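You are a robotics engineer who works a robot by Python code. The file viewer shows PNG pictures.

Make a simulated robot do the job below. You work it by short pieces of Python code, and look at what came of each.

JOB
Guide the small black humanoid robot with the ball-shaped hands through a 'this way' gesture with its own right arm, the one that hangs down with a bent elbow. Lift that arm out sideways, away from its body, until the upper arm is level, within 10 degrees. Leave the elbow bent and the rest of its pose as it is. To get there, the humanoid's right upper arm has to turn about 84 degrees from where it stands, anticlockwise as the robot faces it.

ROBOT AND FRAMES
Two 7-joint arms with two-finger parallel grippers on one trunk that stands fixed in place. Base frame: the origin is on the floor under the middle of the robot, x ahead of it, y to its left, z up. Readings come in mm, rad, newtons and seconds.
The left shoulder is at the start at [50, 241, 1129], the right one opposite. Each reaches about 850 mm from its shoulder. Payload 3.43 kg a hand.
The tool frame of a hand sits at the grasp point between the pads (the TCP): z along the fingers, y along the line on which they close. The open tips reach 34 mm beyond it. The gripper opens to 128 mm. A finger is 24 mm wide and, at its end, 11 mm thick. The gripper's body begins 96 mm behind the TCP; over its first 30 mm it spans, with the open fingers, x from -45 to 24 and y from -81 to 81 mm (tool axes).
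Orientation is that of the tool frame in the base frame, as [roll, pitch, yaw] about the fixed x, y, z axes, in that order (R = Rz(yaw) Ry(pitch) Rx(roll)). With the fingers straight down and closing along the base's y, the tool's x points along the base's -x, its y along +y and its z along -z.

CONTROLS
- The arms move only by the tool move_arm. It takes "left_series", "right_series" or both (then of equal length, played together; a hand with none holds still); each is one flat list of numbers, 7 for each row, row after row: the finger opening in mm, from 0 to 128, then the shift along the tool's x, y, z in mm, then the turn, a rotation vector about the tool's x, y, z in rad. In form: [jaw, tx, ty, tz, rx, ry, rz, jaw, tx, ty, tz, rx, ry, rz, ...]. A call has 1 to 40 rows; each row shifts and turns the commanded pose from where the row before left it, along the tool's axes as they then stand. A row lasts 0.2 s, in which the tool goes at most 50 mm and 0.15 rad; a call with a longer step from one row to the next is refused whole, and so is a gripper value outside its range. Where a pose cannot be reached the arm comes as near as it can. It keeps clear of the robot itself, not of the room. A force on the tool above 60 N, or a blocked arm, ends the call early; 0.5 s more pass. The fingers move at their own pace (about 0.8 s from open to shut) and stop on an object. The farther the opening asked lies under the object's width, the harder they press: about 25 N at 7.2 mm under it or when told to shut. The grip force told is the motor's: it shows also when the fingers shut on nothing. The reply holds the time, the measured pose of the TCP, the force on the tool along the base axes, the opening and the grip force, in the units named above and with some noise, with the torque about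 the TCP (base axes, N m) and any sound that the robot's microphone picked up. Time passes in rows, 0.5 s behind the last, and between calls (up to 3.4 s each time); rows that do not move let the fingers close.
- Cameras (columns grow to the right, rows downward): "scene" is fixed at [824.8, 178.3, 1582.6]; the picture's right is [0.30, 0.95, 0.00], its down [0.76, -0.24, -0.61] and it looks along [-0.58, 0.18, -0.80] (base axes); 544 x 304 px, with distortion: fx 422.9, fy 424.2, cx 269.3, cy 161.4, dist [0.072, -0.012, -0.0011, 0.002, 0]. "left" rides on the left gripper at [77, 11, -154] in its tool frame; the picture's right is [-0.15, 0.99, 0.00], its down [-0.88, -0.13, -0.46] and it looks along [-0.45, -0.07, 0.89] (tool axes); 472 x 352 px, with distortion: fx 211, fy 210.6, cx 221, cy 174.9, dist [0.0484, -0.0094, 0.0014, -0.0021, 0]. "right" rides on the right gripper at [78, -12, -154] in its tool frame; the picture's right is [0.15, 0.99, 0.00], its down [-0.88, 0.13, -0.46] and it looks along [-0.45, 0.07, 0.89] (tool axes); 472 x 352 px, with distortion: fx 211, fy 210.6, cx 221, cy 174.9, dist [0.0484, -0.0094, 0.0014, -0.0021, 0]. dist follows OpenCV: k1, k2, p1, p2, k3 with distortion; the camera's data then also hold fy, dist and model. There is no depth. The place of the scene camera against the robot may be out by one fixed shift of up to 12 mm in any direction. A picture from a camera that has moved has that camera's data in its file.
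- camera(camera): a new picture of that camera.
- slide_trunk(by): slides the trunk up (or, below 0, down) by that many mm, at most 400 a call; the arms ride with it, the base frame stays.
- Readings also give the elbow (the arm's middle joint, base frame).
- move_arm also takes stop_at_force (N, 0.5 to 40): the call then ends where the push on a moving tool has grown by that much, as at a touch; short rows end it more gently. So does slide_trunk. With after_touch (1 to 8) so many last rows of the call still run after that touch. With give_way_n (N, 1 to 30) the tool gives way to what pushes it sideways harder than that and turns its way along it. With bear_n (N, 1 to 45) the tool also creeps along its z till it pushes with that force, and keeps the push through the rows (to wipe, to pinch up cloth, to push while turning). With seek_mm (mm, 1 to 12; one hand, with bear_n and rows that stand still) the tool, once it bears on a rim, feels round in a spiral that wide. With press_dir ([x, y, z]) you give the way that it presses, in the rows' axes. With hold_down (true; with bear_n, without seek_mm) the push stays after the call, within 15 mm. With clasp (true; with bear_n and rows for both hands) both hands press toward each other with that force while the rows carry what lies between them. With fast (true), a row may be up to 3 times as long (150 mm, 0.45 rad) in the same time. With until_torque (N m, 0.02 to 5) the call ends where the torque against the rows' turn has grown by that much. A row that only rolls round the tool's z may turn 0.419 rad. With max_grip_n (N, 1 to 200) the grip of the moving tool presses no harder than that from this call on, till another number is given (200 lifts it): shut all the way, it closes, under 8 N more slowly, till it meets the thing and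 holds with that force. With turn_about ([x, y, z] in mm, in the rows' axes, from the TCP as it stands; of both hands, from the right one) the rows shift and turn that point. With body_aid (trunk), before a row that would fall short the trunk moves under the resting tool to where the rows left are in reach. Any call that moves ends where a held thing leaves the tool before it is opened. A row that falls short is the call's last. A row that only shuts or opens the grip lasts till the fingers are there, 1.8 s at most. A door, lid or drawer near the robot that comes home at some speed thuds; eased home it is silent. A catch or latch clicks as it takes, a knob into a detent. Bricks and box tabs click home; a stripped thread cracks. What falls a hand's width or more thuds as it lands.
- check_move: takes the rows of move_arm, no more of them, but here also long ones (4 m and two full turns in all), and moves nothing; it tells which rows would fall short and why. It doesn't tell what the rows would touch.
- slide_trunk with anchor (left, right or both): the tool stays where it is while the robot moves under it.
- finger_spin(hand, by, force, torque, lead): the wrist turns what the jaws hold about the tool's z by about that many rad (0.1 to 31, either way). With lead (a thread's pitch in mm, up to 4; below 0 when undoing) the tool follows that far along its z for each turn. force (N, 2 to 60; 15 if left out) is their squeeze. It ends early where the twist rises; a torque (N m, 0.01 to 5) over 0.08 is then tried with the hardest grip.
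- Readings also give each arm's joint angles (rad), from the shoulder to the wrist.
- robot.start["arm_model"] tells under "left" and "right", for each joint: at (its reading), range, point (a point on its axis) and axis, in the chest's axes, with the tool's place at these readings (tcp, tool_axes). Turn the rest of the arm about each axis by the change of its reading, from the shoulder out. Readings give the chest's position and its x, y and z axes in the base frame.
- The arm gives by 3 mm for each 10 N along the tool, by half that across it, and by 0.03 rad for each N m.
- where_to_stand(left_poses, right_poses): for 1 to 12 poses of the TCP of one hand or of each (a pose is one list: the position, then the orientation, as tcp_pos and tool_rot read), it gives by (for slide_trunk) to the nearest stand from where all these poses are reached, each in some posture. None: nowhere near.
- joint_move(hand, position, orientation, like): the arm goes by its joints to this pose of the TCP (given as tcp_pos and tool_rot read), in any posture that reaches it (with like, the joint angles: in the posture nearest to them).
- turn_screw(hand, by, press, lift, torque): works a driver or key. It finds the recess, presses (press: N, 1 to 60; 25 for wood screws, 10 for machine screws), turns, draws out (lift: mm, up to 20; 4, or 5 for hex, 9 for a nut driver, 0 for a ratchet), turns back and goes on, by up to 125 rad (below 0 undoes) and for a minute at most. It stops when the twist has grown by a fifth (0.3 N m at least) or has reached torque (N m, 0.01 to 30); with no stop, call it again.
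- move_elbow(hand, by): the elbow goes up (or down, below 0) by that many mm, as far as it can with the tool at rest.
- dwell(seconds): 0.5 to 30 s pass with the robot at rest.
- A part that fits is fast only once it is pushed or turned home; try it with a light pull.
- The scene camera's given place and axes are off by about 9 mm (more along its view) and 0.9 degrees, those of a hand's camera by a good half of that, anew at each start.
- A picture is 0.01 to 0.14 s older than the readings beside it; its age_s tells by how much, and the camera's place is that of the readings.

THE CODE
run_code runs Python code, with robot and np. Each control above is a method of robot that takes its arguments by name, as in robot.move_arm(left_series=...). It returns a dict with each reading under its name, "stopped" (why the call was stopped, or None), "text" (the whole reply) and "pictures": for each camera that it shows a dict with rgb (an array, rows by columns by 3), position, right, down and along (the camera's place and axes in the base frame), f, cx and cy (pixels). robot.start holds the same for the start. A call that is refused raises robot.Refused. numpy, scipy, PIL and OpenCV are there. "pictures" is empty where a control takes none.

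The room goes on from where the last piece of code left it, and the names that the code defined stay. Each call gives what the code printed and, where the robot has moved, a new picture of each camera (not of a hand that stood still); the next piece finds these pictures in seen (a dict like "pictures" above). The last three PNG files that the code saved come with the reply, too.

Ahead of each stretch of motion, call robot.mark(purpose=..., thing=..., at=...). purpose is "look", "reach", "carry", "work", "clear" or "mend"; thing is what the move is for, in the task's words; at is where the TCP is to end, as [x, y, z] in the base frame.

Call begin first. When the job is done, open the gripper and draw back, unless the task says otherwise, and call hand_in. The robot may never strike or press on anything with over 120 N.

Request:
begin()

```text
The code runs in /workdir/runs/start0.
t: 0.0
left_tcp_pos: [350.2, 445.4, 1073.5]
left_tool_rot: [3.141, -0.001, -3.14]
left_ft_force: [0.0, -0.3, -0.1]
left_torque: [0.01, -0.04, 0.02]
left_grip_width: 128.2
left_grasp_force: 0.0
left_joint angles: [0.058, 2.035, 0.175, 1.817, 2.08, -1.667, 0.3]
left_elbow: [59.1, 519.0, 1273.3]
right_tcp_pos: [437.9, 51.0, 1052.6]
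right_tool_rot: [-3.141, 0.0, 3.141]
right_ft_force: [0.1, -0.1, -0.5]
right_torque: [-0.02, 0.0, 0.0]
right_grip_width: 127.9
right_grasp_force: 0.0
right_joint angles: [1.876, 0.019, -1.456, 1.293, -1.306, 1.766, -1.824]
right_elbow: [343.4, -223.8, 1222.5]
trunk travel left (down, up): [-300.0, 101.0]
chest position: [0.5, 1.3, 1128.4]
chest axes: [[1.0, 0.0004, 0.0], [-0.0004, 1.0, 0.0], [0.0, 0.0, 1.0]]
at 0 s; pictures: scene, right, left
```

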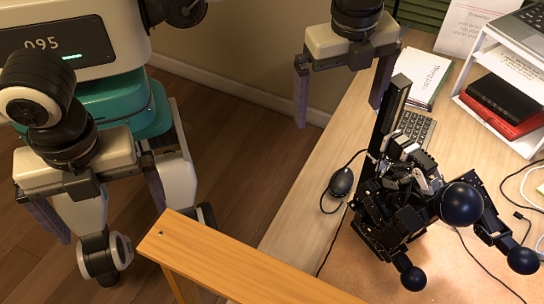

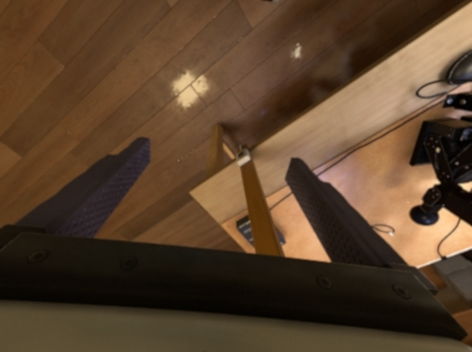

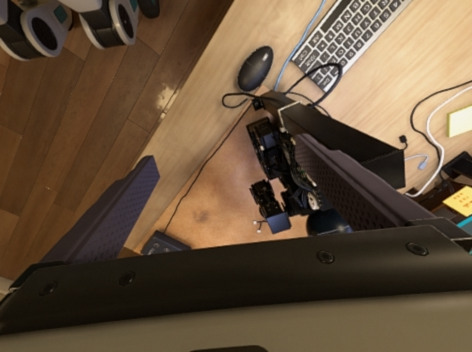

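```python
from PIL import Image
import cv2
print(robot.start.keys())
for k,p in robot.start['pictures'].items():
    print(k,{a:(b if a!='rgb' else b.shape) for a,b in p.items()})
print(robot.start['arm_model'])
def up(p,name,box=None,s=3,gamma=1.0):
    im=p['rgb'].astype(np.float32)/255
    im=(im**gamma*255).astype(np.uint8)
    if box: im=im[box[1]:box[3],box[0]:box[2]]
    im=cv2.resize(im,None,fx=s,fy=s,interpolation=cv2.INTER_CUBIC)
    Image.fromarray(im).save(name)
P0=robot.start['pictures']
up(P0['scene'],'a.png',(320,50,544,304),5,0.6)
up(P0['left'],'b.png',(200,60,420,260),5,0.6)
up(P0['scene'],'c.png',None,3,0.8)
```

```text
dict_keys(['stopped', 'text', 't', 'left_tcp_pos', 'left_tool_rot', 'left_ft_force', 'left_torque', 'left_grip_width', 'left_grasp_force', 'left_joint angles', 'left_elbow', 'right_tcp_pos', 'right_tool_rot', 'right_ft_force', 'right_torque', 'right_grip_width', 'right_grasp_force', 'right_joint angles', 'right_elbow', 'trunk travel left (down, up)', 'chest position', 'chest axes', 'pictures', 'arm_model'])
scene {'position': array([ 824.8,  178.3, 1582.6]), 'right': array([0.299 , 0.9543, 0.    ]), 'down': array([ 0.759 , -0.2378, -0.6061]), 'along': array([-0.5784,  0.1812, -0.7954]), 'f': 422.9, 'cx': 269.3, 'cy': 161.4, 'fy': 424.2, 'dist': array([ 0.072 , -0.012 , -0.0011,  0.002 ,  0.    ]), 'model': 'radial', 'age_s': 0.053, 'rgb': (304, 544, 3)}
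right {'position': array([ 360. ,   40.2, 1205.7]), 'right': array([-1.465e-01,  9.892e-01, -8.000e-04]), 'down': array([0.8799, 0.1307, 0.4569]), 'along': array([ 0.4521,  0.0663, -0.8895]), 'f': 211.0, 'cx': 221.0, 'cy': 174.9, 'fy': 210.6, 'dist': array([ 0.0484, -0.0094,  0.0014, -0.0021,  0.    ]), 'model': 'radial', 'age_s': 0.032, 'rgb': (352, 472, 3)}
left {'position': array([ 272.9,  458.5, 1227.3]), 'right': array([ 1.446e-01,  9.894e-01, -2.000e-04]), 'down': array([ 0.8807, -0.1286,  0.456 ]), 'along': array([ 0.4511, -0.0661, -0.89  ]), 'f': 211.0, 'cx': 221.0, 'cy': 174.9, 'fy': 210.6, 'dist': array([ 0.0484, -0.0094,  0.0014, -0.0021,  0.    ]), 'model': 'radial', 'age_s': 0.04, 'rgb': (352, 472, 3)}
{'left': {'at': [0.05812, 2.03505, 0.17401, 1.81636, 2.07956, -1.66749, 0.2995], 'range': [[-1.15192, 2.96706], [-0.40143, 2.56563], [-2.56563, 2.56563], [0.03491, 2.51327], [-2.86234, 2.86234], [-2.00713, 2.00713], [-3.00197, 3.00197]], 'point': [[50.0, 176.8, 0.0], [50.0, 241.2, 0.0], [47.6, 324.3, 41.6], [61.4, 516.8, 142.8], [157.0, 505.7, 161.8], [351.1, 446.0, 181.5], [351.1, 446.0, 126.5]], 'axis': [[0.0, -1.0, 0.0], [0.9983, 0.0, 0.0581], [0.026, -0.8942, -0.447], [0.224, 0.441, -0.8691], [-0.9513, 0.2925, -0.0968], [-0.2939, -0.9558, -0.0002], [-0.0003, -0.0001, 1.0]], 'slides': [False, False, False, False, False, False, False], 'tcp': [351.1, 446.0, -54.5], 'tool_axes': [[-1.0, -0.0011, -0.0003], [-0.0011, 1.0, 0.0001], [0.0003, 0.0001, -1.0]]}, 'right': {'at': [1.87693, 0.0199, -1.45473, 1.29381, -1.30533, 1.76575, -1.82352], 'range': [[-1.15192, 2.96706], [-0.40143, 2.56563], [-2.56563, 2.56563], [0.03491, 2.51327], [-2.86234, 2.86234], [-2.00713, 2.00713], [-3.00197, 3.00197]], 'point': [[50.0, -176.7, 0.0], [50.0, -241.1, 0.0], [138.7, -243.0, 28.0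], [345.2, -227.5, 95.7], [387.2, -142.1, 119.5], [437.2, 51.7, 159.2], [437.3, 51.7, 104.2]], 'axis': [[0.0, -1.0, 0.0], [0.3013, 0.0, -0.9535], [0.9533, -0.0199, 0.3013], [-0.3015, -0.1157, 0.9464], [0.2452, 0.9498, 0.1943], [-0.9682, 0.2501, -0.0006], [0.0007, 0.0003, -1.0]], 'slides': [False, False, False, False, False, False, False], 'tcp': [437.4, 51.7, -76.8], 'tool_axes': [[-1.0, 0.0001, -0.0007], [0.0001, 1.0, 0.0003], [0.0007, 0.0003, -1.0]]}}
at 0 s; pictures: a.png, b.png, c.png
```

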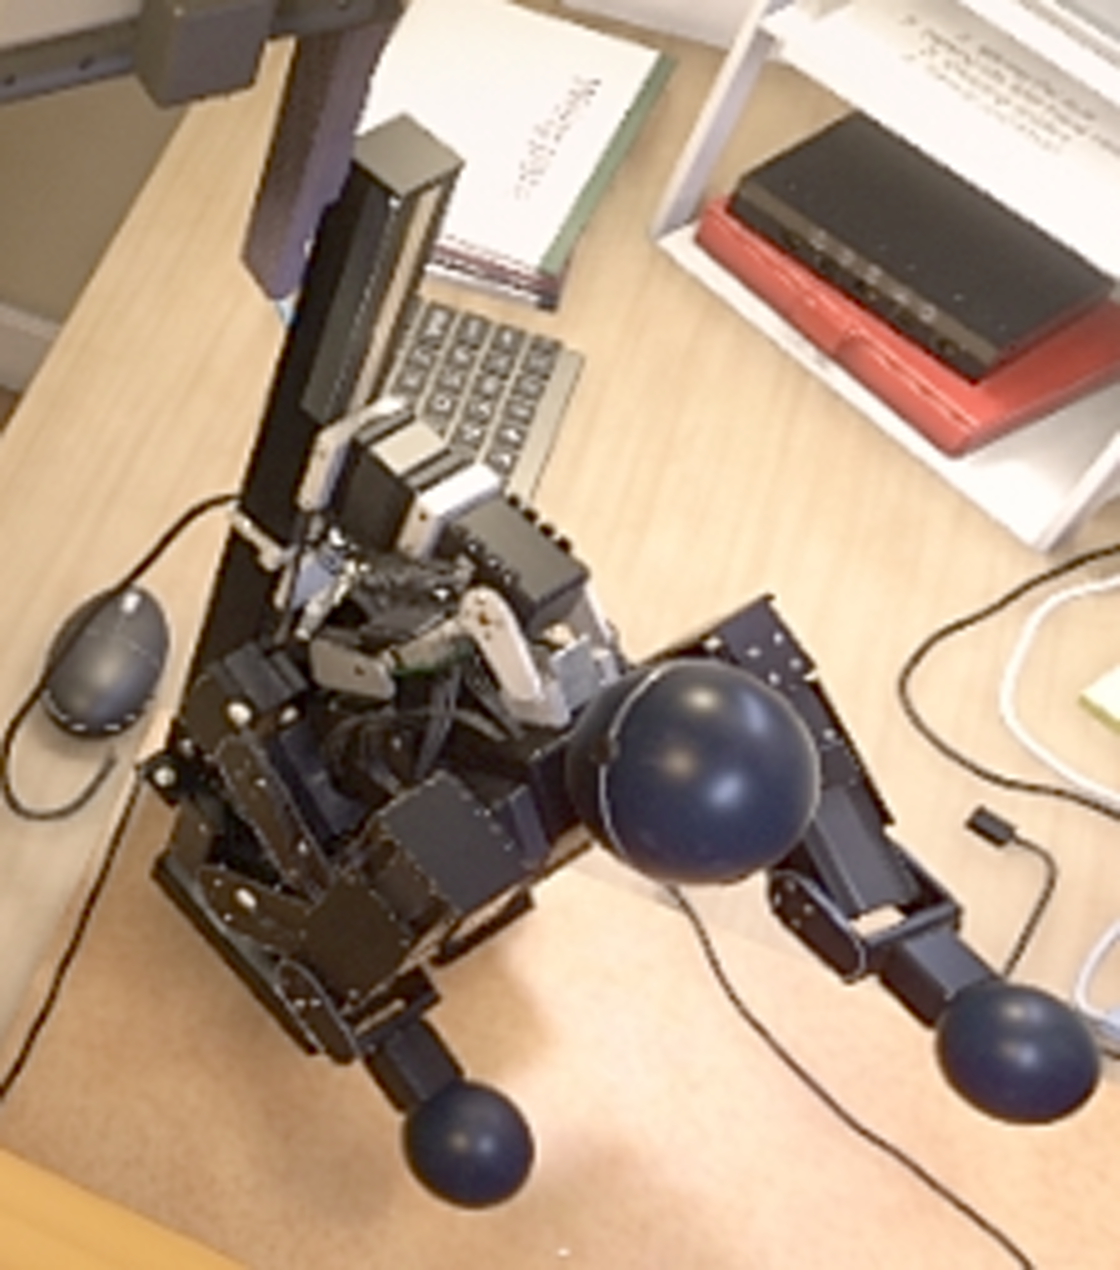

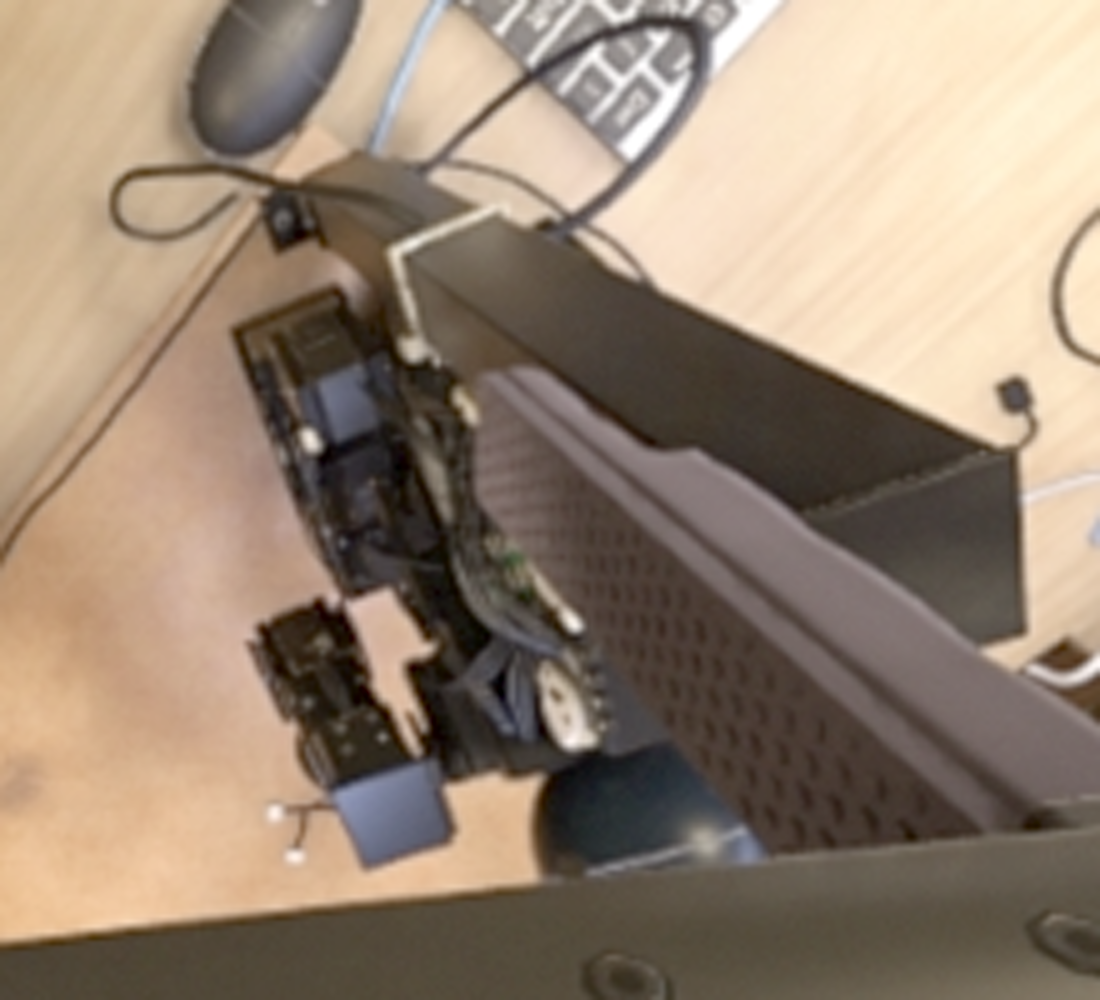

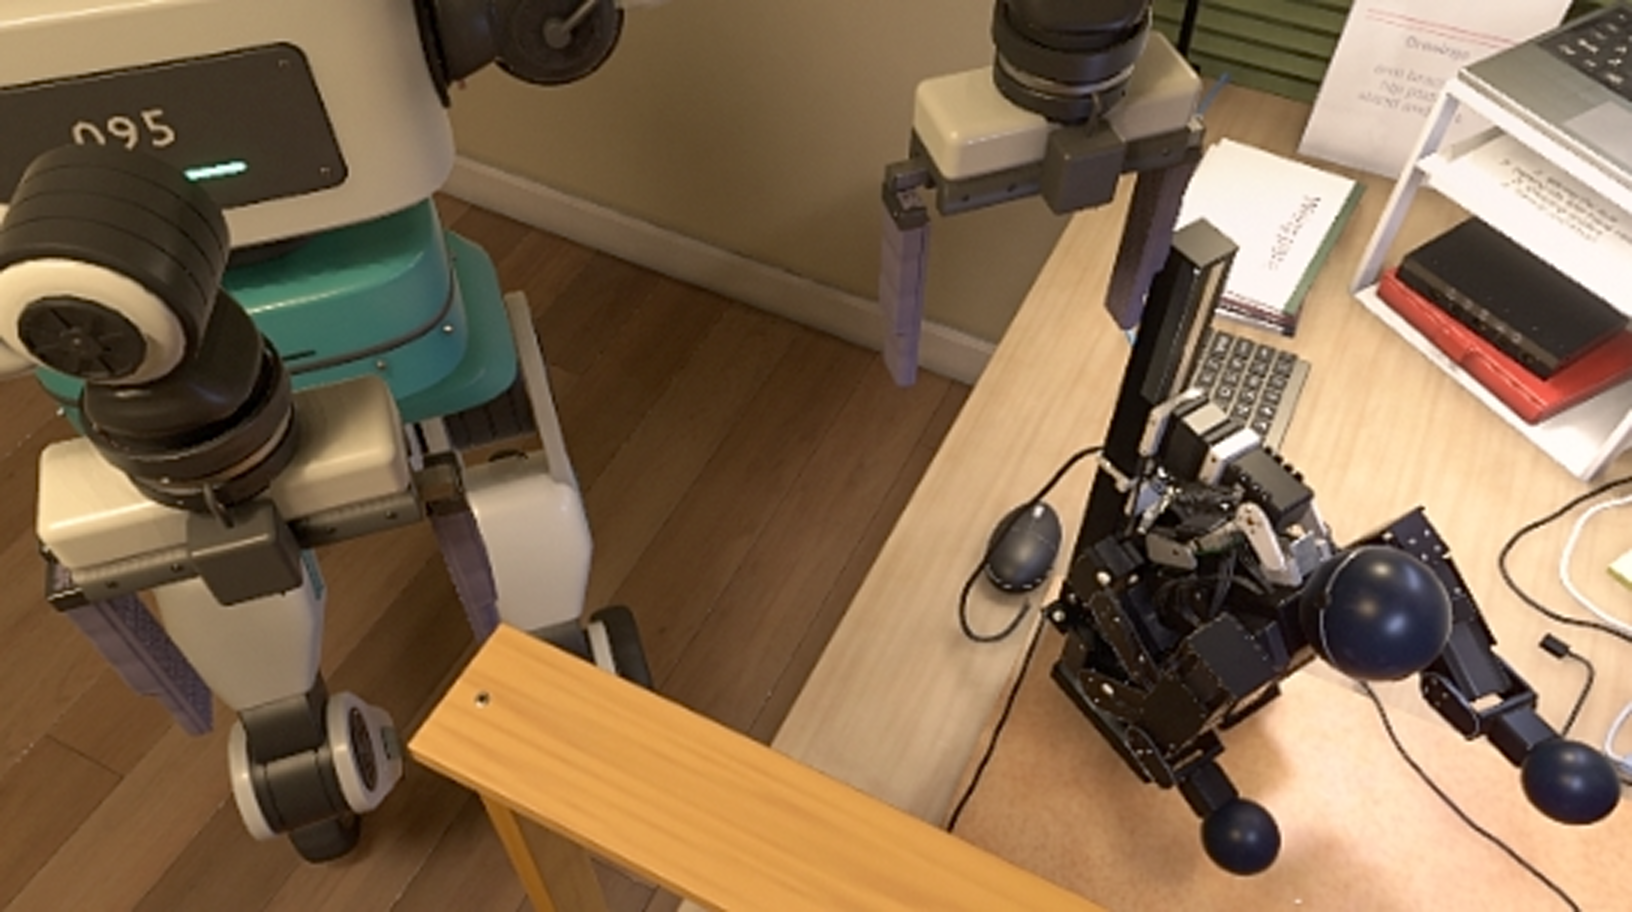

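```python
def avg(cam,n=8):
    ps=[robot.camera(camera=cam)['pictures'][cam] for i in range(n)]
    p=dict(ps[-1]); p['rgb']=np.mean([q['rgb'].astype(np.float32) for q in ps],0)
    return p
A0={c:avg(c) for c in ['scene','left','right']}
up(A0['scene'],'a.png',(340,170,450,304),9,0.5)
up(A0['right'],'b.png',(380,70,472,260),6,0.5)
up(A0['left'],'c.png',(235,90,335,245),8,0.5)
```

```text
at 0 s; pictures: a.png, b.png, c.png
```

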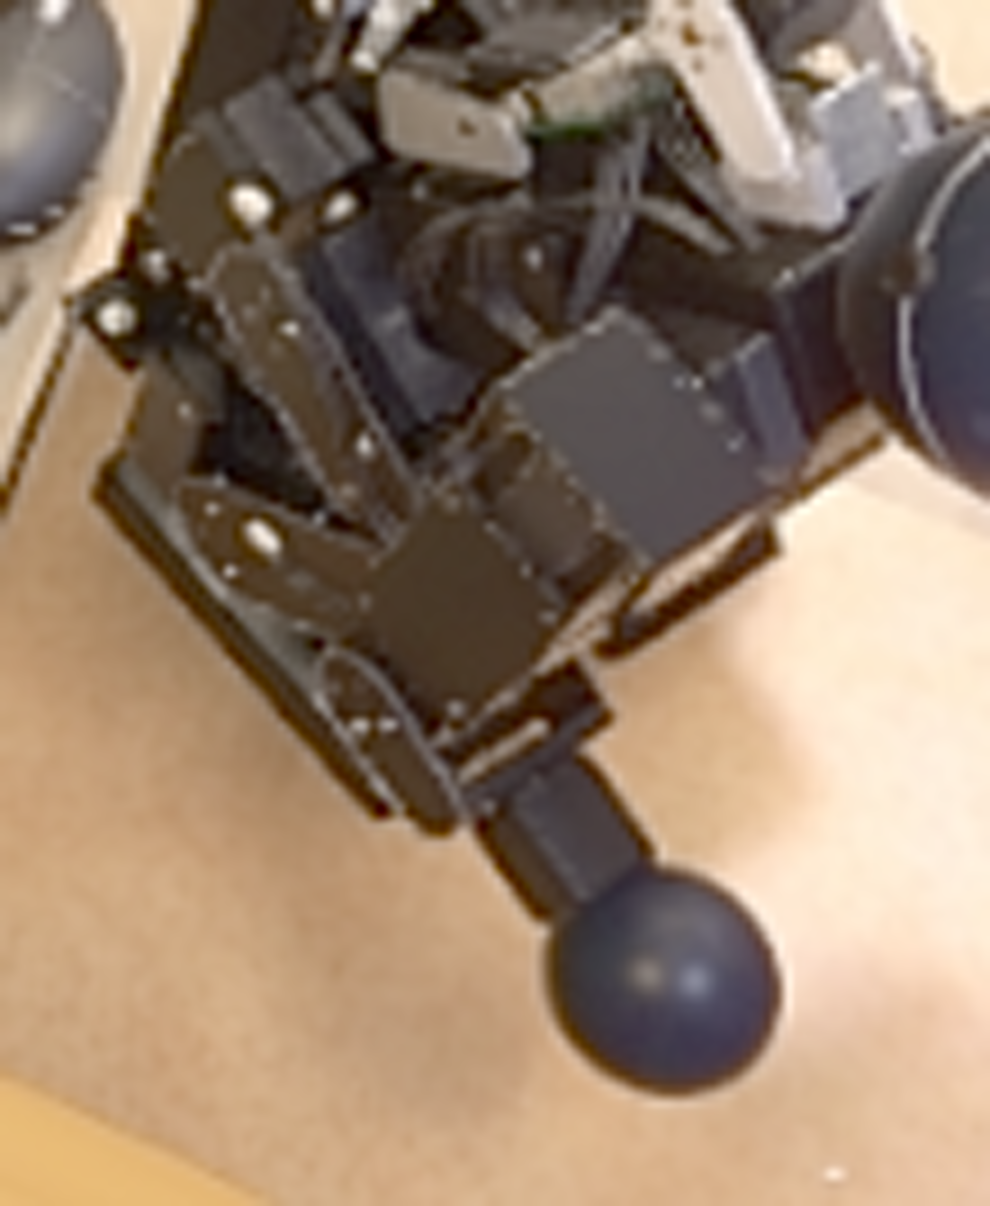

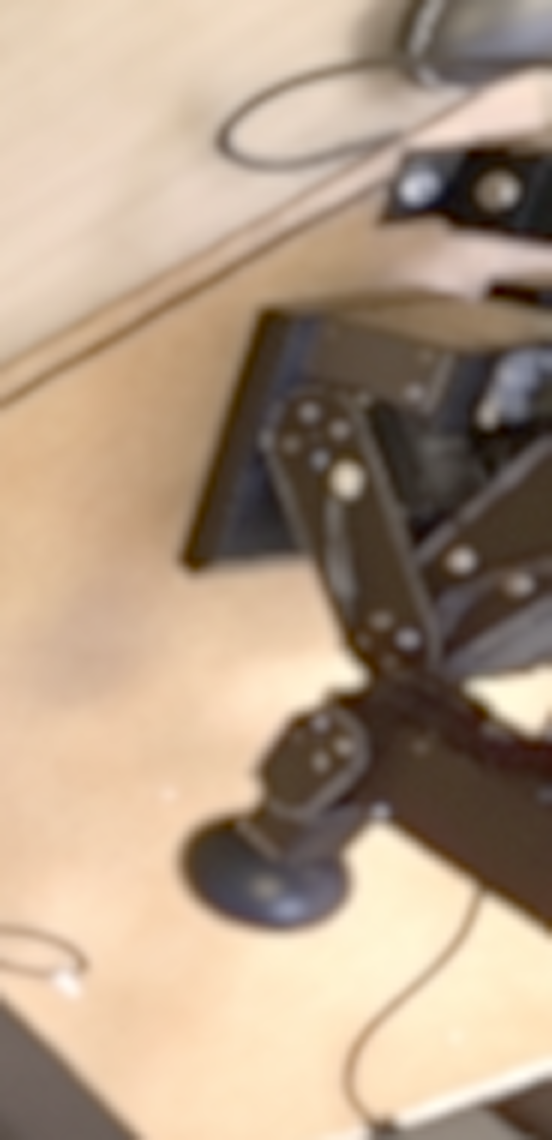

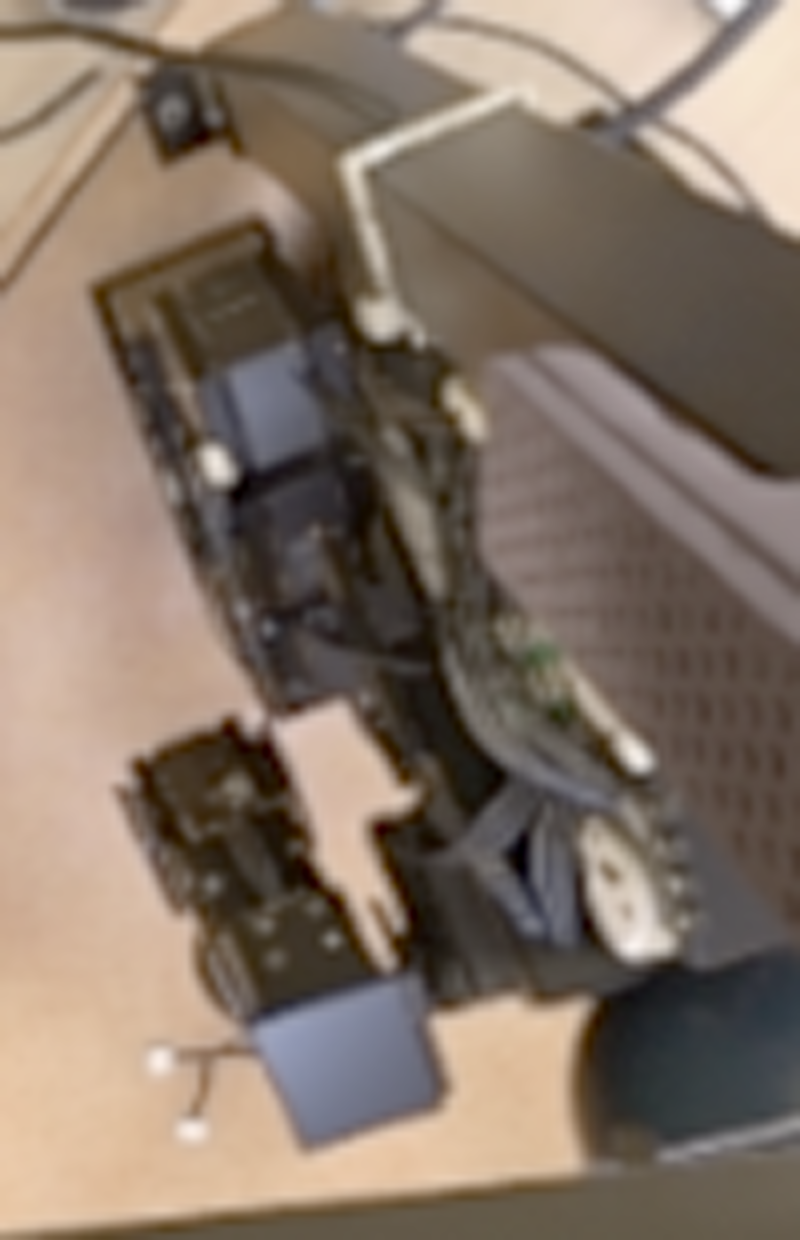

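```python
from scipy.spatial.transform import Rotation as Rot
np.set_printoptions(precision=3,suppress=True)
def KK(p): return np.array([[p['f'],0,p['cx']],[0,p['fy'],p['cy']],[0,0,1.]])
def RR(p): return np.array([p['right'],p['down'],p['along']])
def ray(p,uv):
    n=cv2.undistortPoints(np.array([[uv]],float),KK(p),np.array(p['dist'])).ravel()
    d=RR(p).T@np.array([n[0],n[1],1]); return np.array(p['position']),d/np.linalg.norm(d)
def proj(p,X):
    X=np.atleast_2d(np.array(X,float)); c=(X-p['position'])@RR(p).T
    return cv2.projectPoints(c,np.zeros(3),np.zeros(3),KK(p),np.array(p['dist']))[0].reshape(-1,2)
def tri(*obs):
    A=np.zeros((3,3));b=np.zeros(3);rs=[ray(p,uv) for p,uv in obs]
    for o,d in rs:
        M=np.eye(3)-np.outer(d,d);A+=M;b+=M@o
    X=np.linalg.solve(A,b)
    return X,[round(float(np.linalg.norm(np.cross(X-o,d))),1) for o,d in rs]
def atz(p,uv,z):
    o,d=ray(p,uv);return o+d*(z-o[2])/d[2]
def px(box,s,u,v): return (box[0]+(u+.5)/s-.5,box[1]+(v+.5)/s-.5)
S=lambda u,v:(A0['scene'],px((340,170),9,u,v))
R_=lambda u,v:(A0['right'],px((380,70),6,u,v))
L=lambda u,v:(A0['left'],px((235,90),8,u,v))
print('ball',tri(S(663,978),R_(265,868)))
print('elbow screws',tri(S(365,720),R_(332,742)))
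print('ankle screw',tri(S(260,538),R_(347,480)))
print('base screw',tri(S(117,317),R_(420,187),L(172,108)))
print('foot rear corner',tri(S(100,490),R_(265,315),L(97,292)))
print('foot front corner',tri(S(385,818),R_(187,570)))
print('shoulder top rear outer',tri(S(507,400),L(250,1022)))
print('shoulder top rear inner',tri(S(622,312),L(412,975)))
print('shoulder top front outer',tri(S(648,565),L(310,1148)))
print('shoulder top front inner',tri(S(765,485),L(445,1100)))
print('head',tri((A0['scene'],px((320,50),5,700,770)),(A0['left'],px((200,60),5,660,840))))
up(A0['right'],'b.png',None,3,0.7)
up(A0['left'],'c.png',None,3,0.7)
```

```text
ball (array([599.064, 538.954, 801.291]), [6.3, 6.3])
elbow screws (array([534.089, 498.6  , 824.329]), [8.9, 8.9])
ankle screw (array([460.038, 522.029, 758.038]), [7.3, 7.3])
base screw (array([363.734, 532.764, 707.173]), [8.3, 8.3, 4.9])
foot rear corner (array([413.064, 505.566, 709.538]), [6.9, 7.2, 4.1])
foot front corner (array([516.652, 538.435, 707.365]), [7.1, 7.1])
shoulder top rear outer (array([524.441, 505.399, 923.613]), [2.3, 2.3])
shoulder top rear inner (array([513.886, 538.551, 925.107]), [0.2, 0.2])
shoulder top front outer (array([564.159, 516.2  , 921.844]), [0.7, 0.7])
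shoulder top front inner (array([554.796, 547.393, 920.559]), [0.3, 0.3])
head (array([546.397, 611.963, 941.718]), [1.1, 1.1])
at 0 s; pictures: b.png, c.png
```

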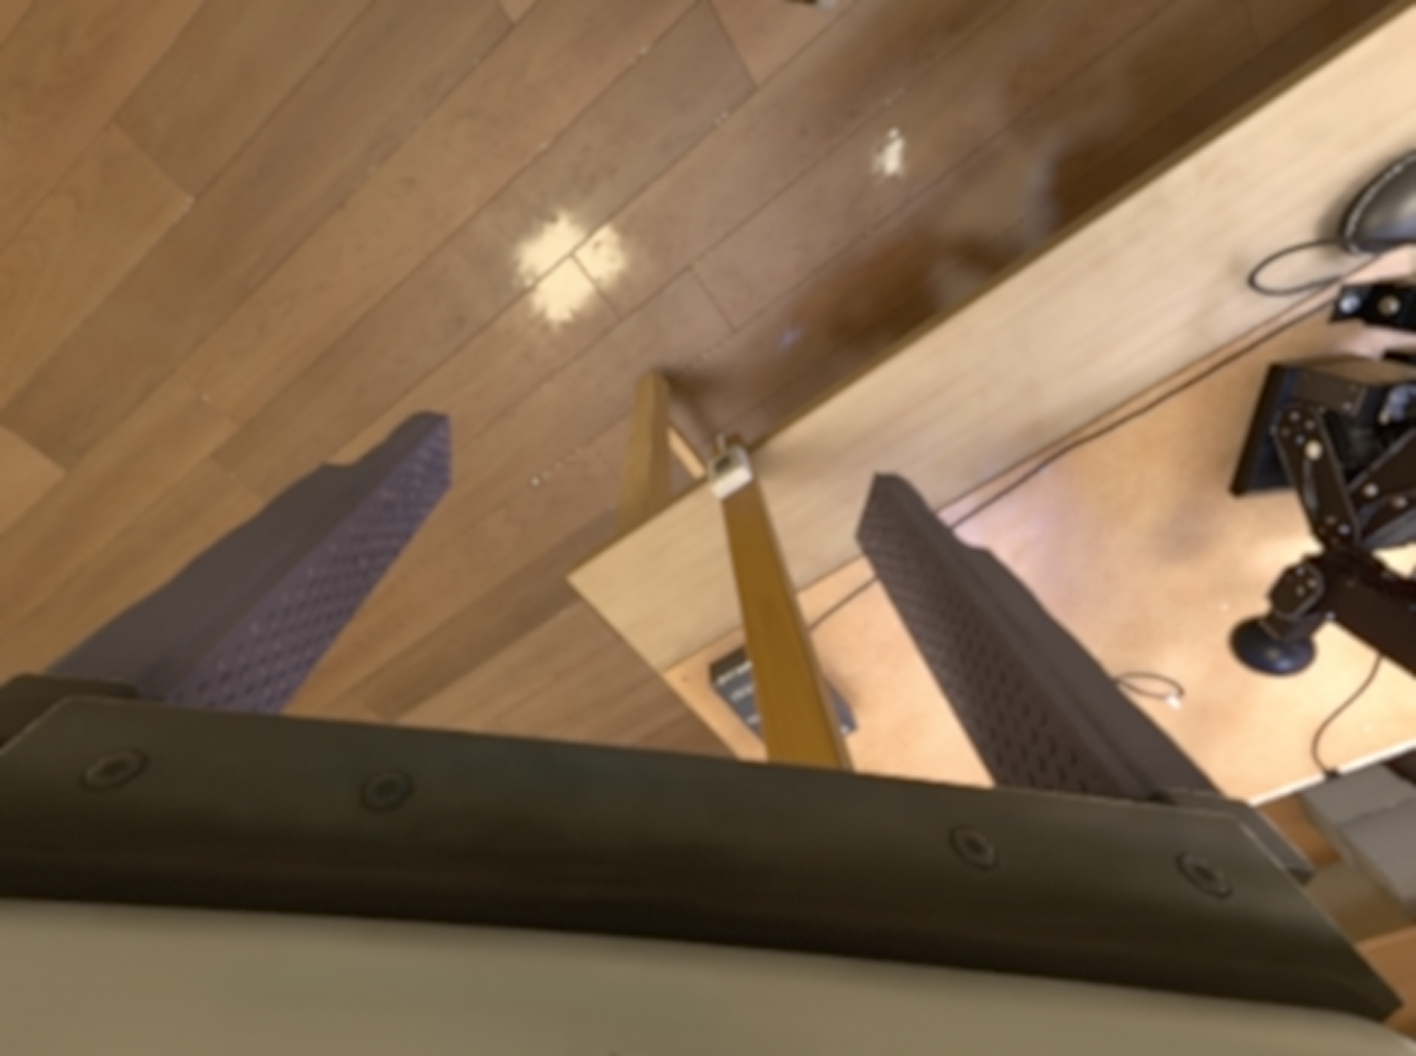

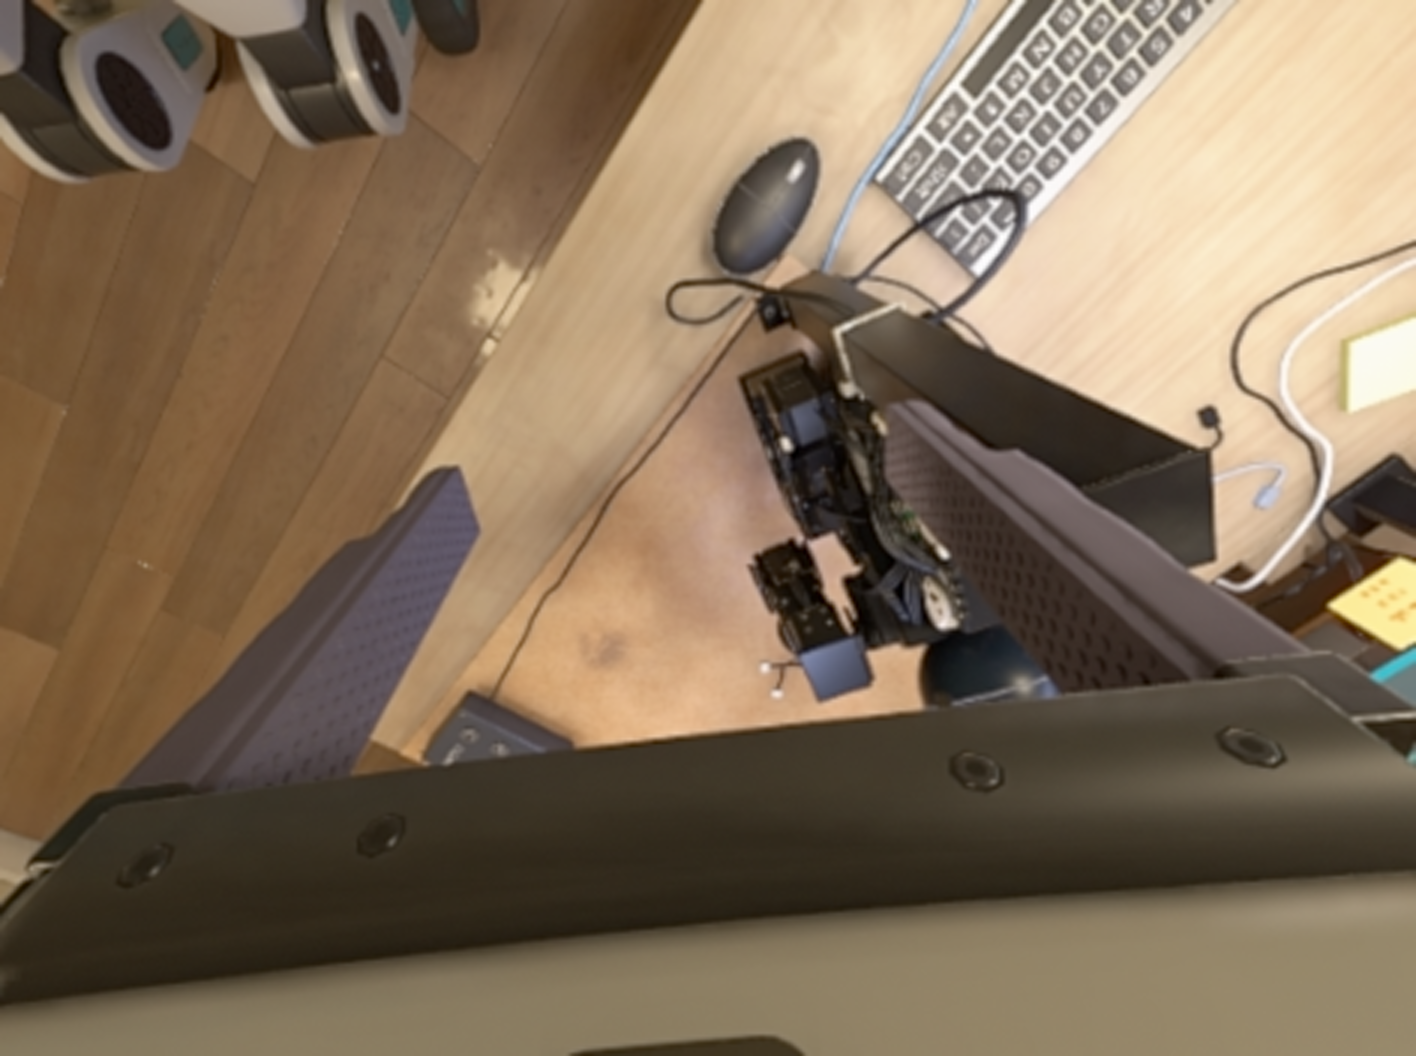

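```python
Sc=lambda u,v:(A0['scene'],px((0,0),3,u,v))
Rc=lambda u,v:(A0['right'],px((0,0),3,u,v))
Lc=lambda u,v:(A0['left'],px((0,0),3,u,v))
S5=lambda u,v:(A0['scene'],px((320,50),5,u,v))
L5=lambda u,v:(A0['left'],px((200,60),5,u,v))
print('stand top',tri(S5(407,115),L5(1015,450)),tri(S5(463,160),L5(1025,635)),tri(S5(350,150),L5(800,520)))
for z in (700,730): print('post base',atz(*Rc(740,490),z),atz(*Rc(725,500),z),atz(*Rc(760,490),z))
for z in (800,900,1000): print(z,'post R',atz(*Rc(765,760),z),atz(*Rc(850,765),z),'post S',atz(*Sc(535,905),z),atz(*Sc(600,905),z))
for z in (1080,1100,1120):
    print(z,'plank',atz(*Sc(503,624),z),atz(*Sc(410,745),z),atz(*Sc(1100,908),z),atz(*Sc(760,908),z),'screw',atz(*Sc(482,698),z))
print('table edge',atz(*Rc(568,577),700),atz(*Rc(1410,5),700),atz(*Sc(775,745),700),atz(*Sc(1075,210),700))
# finger tips in scene
st=robot.start
def Rm(rpy): return Rot.from_euler('xyz',rpy).as_matrix()
for h in ('left','right'):
    Rt=Rm(st[h+'_tool_rot']);T=np.array(st[h+'_tcp_pos'])
    for sy in(-1,1):
        print(h,sy,proj(A0['scene'],T+Rt@np.array([0,sy*69,34]))*3)
up(A0['scene'],'a.png',(120,190,260,304),8,0.6)
up(A0['scene'],'b.png',(0,0,200,260),5,0.6)
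up(A0['right'],'c.png',(200,120,310,270),7,0.7)
```

```text
stand top (array([ 343.329,  572.995, 1083.436]), [3.4, 3.4]) (array([ 372.235,  578.187, 1086.486]), [3.8, 3.8]) (array([ 351.494,  547.844, 1080.803]), [3.2, 3.2])
post base [572.56  138.362 700.   ] [583.944 127.249 700.   ] [570.002 155.609 700.   ]
post base [559.95  132.539 730.   ] [570.659 122.085 730.   ] [557.544 148.762 730.   ]
800 post R [783.017 192.723 800.   ] [777.251 267.978 800.   ] post S [514.301  98.736 800.   ] [526.485 136.736 800.   ]
900 post R [678.749 155.128 900.   ] [674.404 211.834 900.   ] post S [553.976 108.903 900.   ] [564.603 142.047 900.   ]
1000 post R [ 574.48   117.533 1000.   ] [ 571.557  155.689 1000.   ] post S [ 593.652  119.069 1000.   ] [ 602.722  147.358 1000.   ]
1080 plank [ 493.509  135.105 1080.   ] [ 541.318   88.037 1080.   ] [ 692.813  339.621 1080.   ] [ 653.445  211.609 1080.   ] screw [ 528.292  120.447 1080.   ]
1100 plank [ 506.692  136.823 1100.   ] [ 552.598   91.629 1100.   ] [ 698.065  333.202 1100.   ] [ 660.263  210.283 1100.   ] screw [ 540.091  122.749 1100.   ]
1120 plank [ 519.875  138.542 1120.   ] [ 563.879   95.22  1120.   ] [ 703.317  326.782 1120.   ] [ 667.082  208.958 1120.   ] screw [ 551.89   125.052 1120.   ]
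table edge [683.636  -2.953 700.   ] [196.137 475.763 700.   ] [410.048 281.313 700.   ] [-75.904 749.581 700.   ]
left -1 [[888.7   350.124]]
left 1 [[1105.642  298.63 ]]
right -1 [[195.769 676.154]]
right 1 [[478.306 604.013]]
at 0 s; pictures: a.png, b.png, c.png
```

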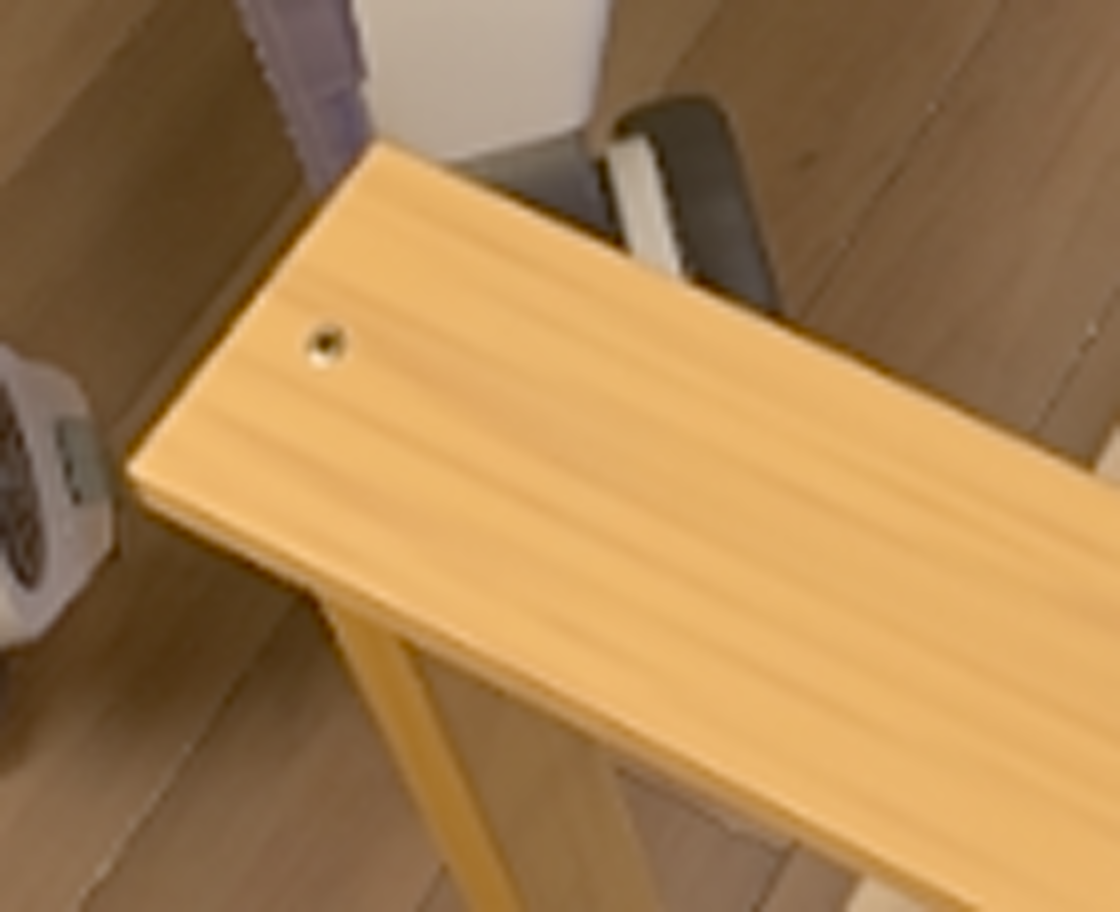

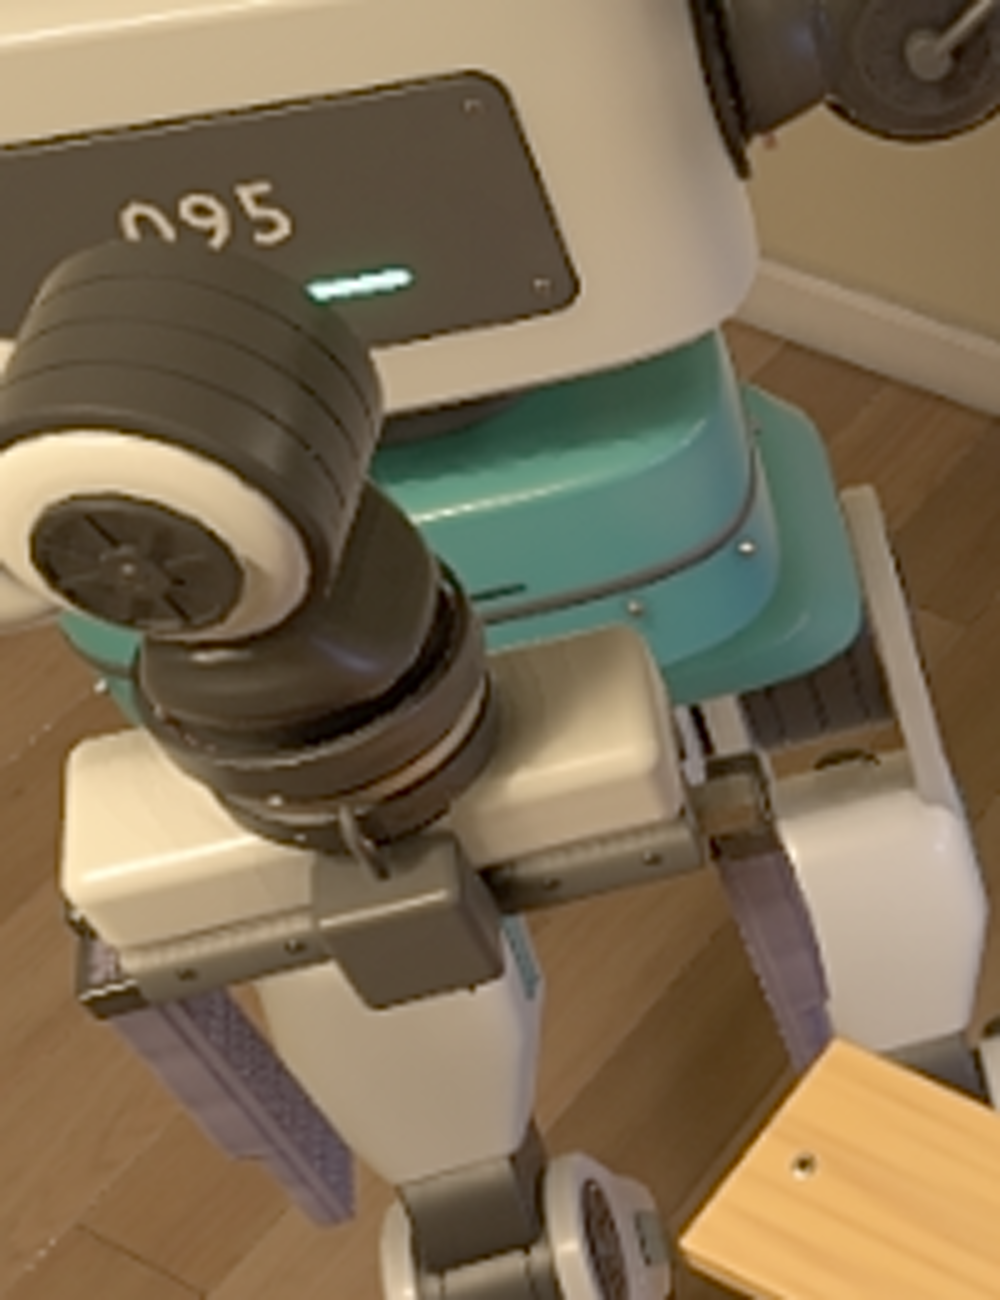

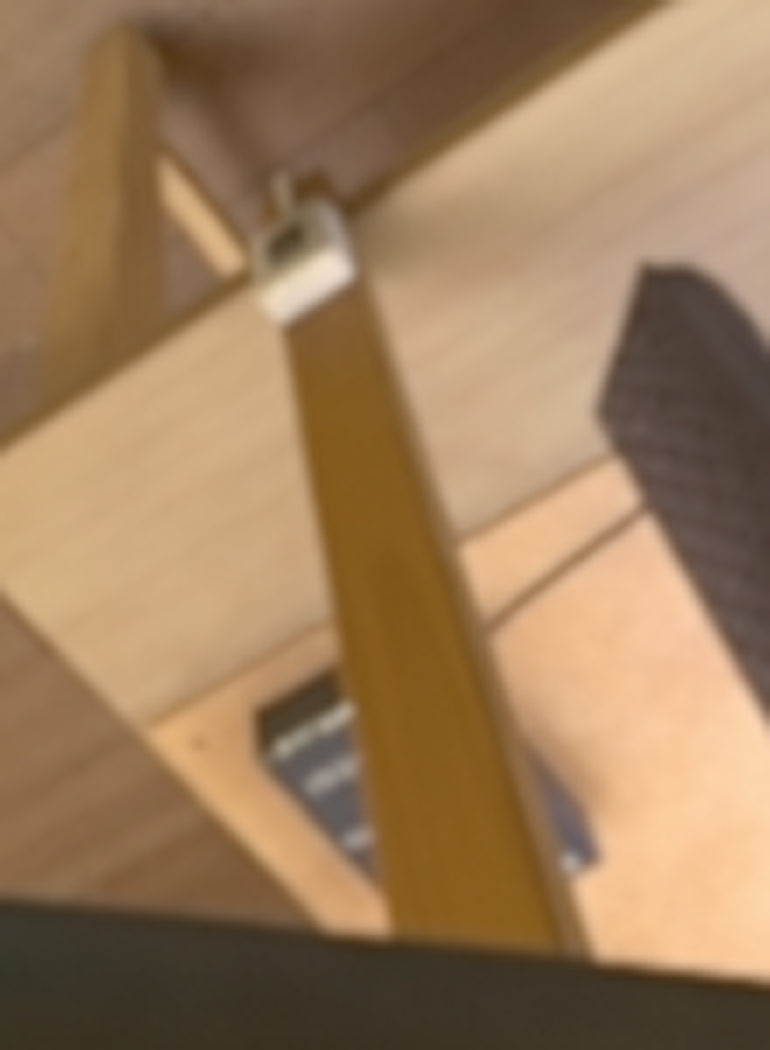

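```python
def overlay(p,pts,box,s,gamma=0.6,lines=None):
    im=(np.clip(p['rgb']/255.,0,1)**gamma*255).astype(np.uint8)[box[1]:box[3],box[0]:box[2]]
    im=np.ascontiguousarray(cv2.resize(im,None,fx=s,fy=s,interpolation=cv2.INTER_CUBIC))
    f=lambda uv:tuple(int(round(a)) for a in ((uv[0]-box[0]+.5)*s-.5,(uv[1]-box[1]+.5)*s-.5))
    if pts is not None and len(pts):
        for uv in proj(p,pts): cv2.circle(im,f(uv),3,(255,0,0),-1)
    for ln in (lines or []):
        uv=proj(p,ln)
        for a,b in zip(uv[:-1],uv[1:]): cv2.line(im,f(a),f(b),(0,255,0),1,cv2.LINE_AA)
    return im
def tips(h,st):
    Rt=Rm(st[h+'_tool_rot']);T=np.array(st[h+'_tcp_pos']);w=st[h+'_grip_width']/2
    return np.array([T+Rt@np.array([x,sy*(w+t),34]) for sy in(-1,1) for x in(-12,12) for t in (0,11)])
tl,tr=tips('left',st),tips('right',st)
a=overlay(A0['scene'],tl,(280,80,400,140),9);b=overlay(A0['scene'],tr,(45,190,165,250),9)
Image.fromarray(np.vstack([a,b])).save('a.png')
a=overlay(A0['left'],tl,(120,120,340,200),6);b=overlay(A0['right'],tr,(115,120,335,200),6)
Image.fromarray(np.vstack([a,b])).save('b.png')
# wrist
m=robot.start['arm_model']['right'];C=np.array(st['chest position']);CA=np.array(st['chest axes']).T
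w=C+CA@np.array(m['point'][5]);ax=CA@np.array(m['axis'][5])
Image.fromarray(overlay(A0['scene'],[w-ax*d for d in (0,20,40,60)],(0,40,160,220),6)).save('c.png')
```

```text
at 0 s; pictures: a.png, b.png, c.png
```

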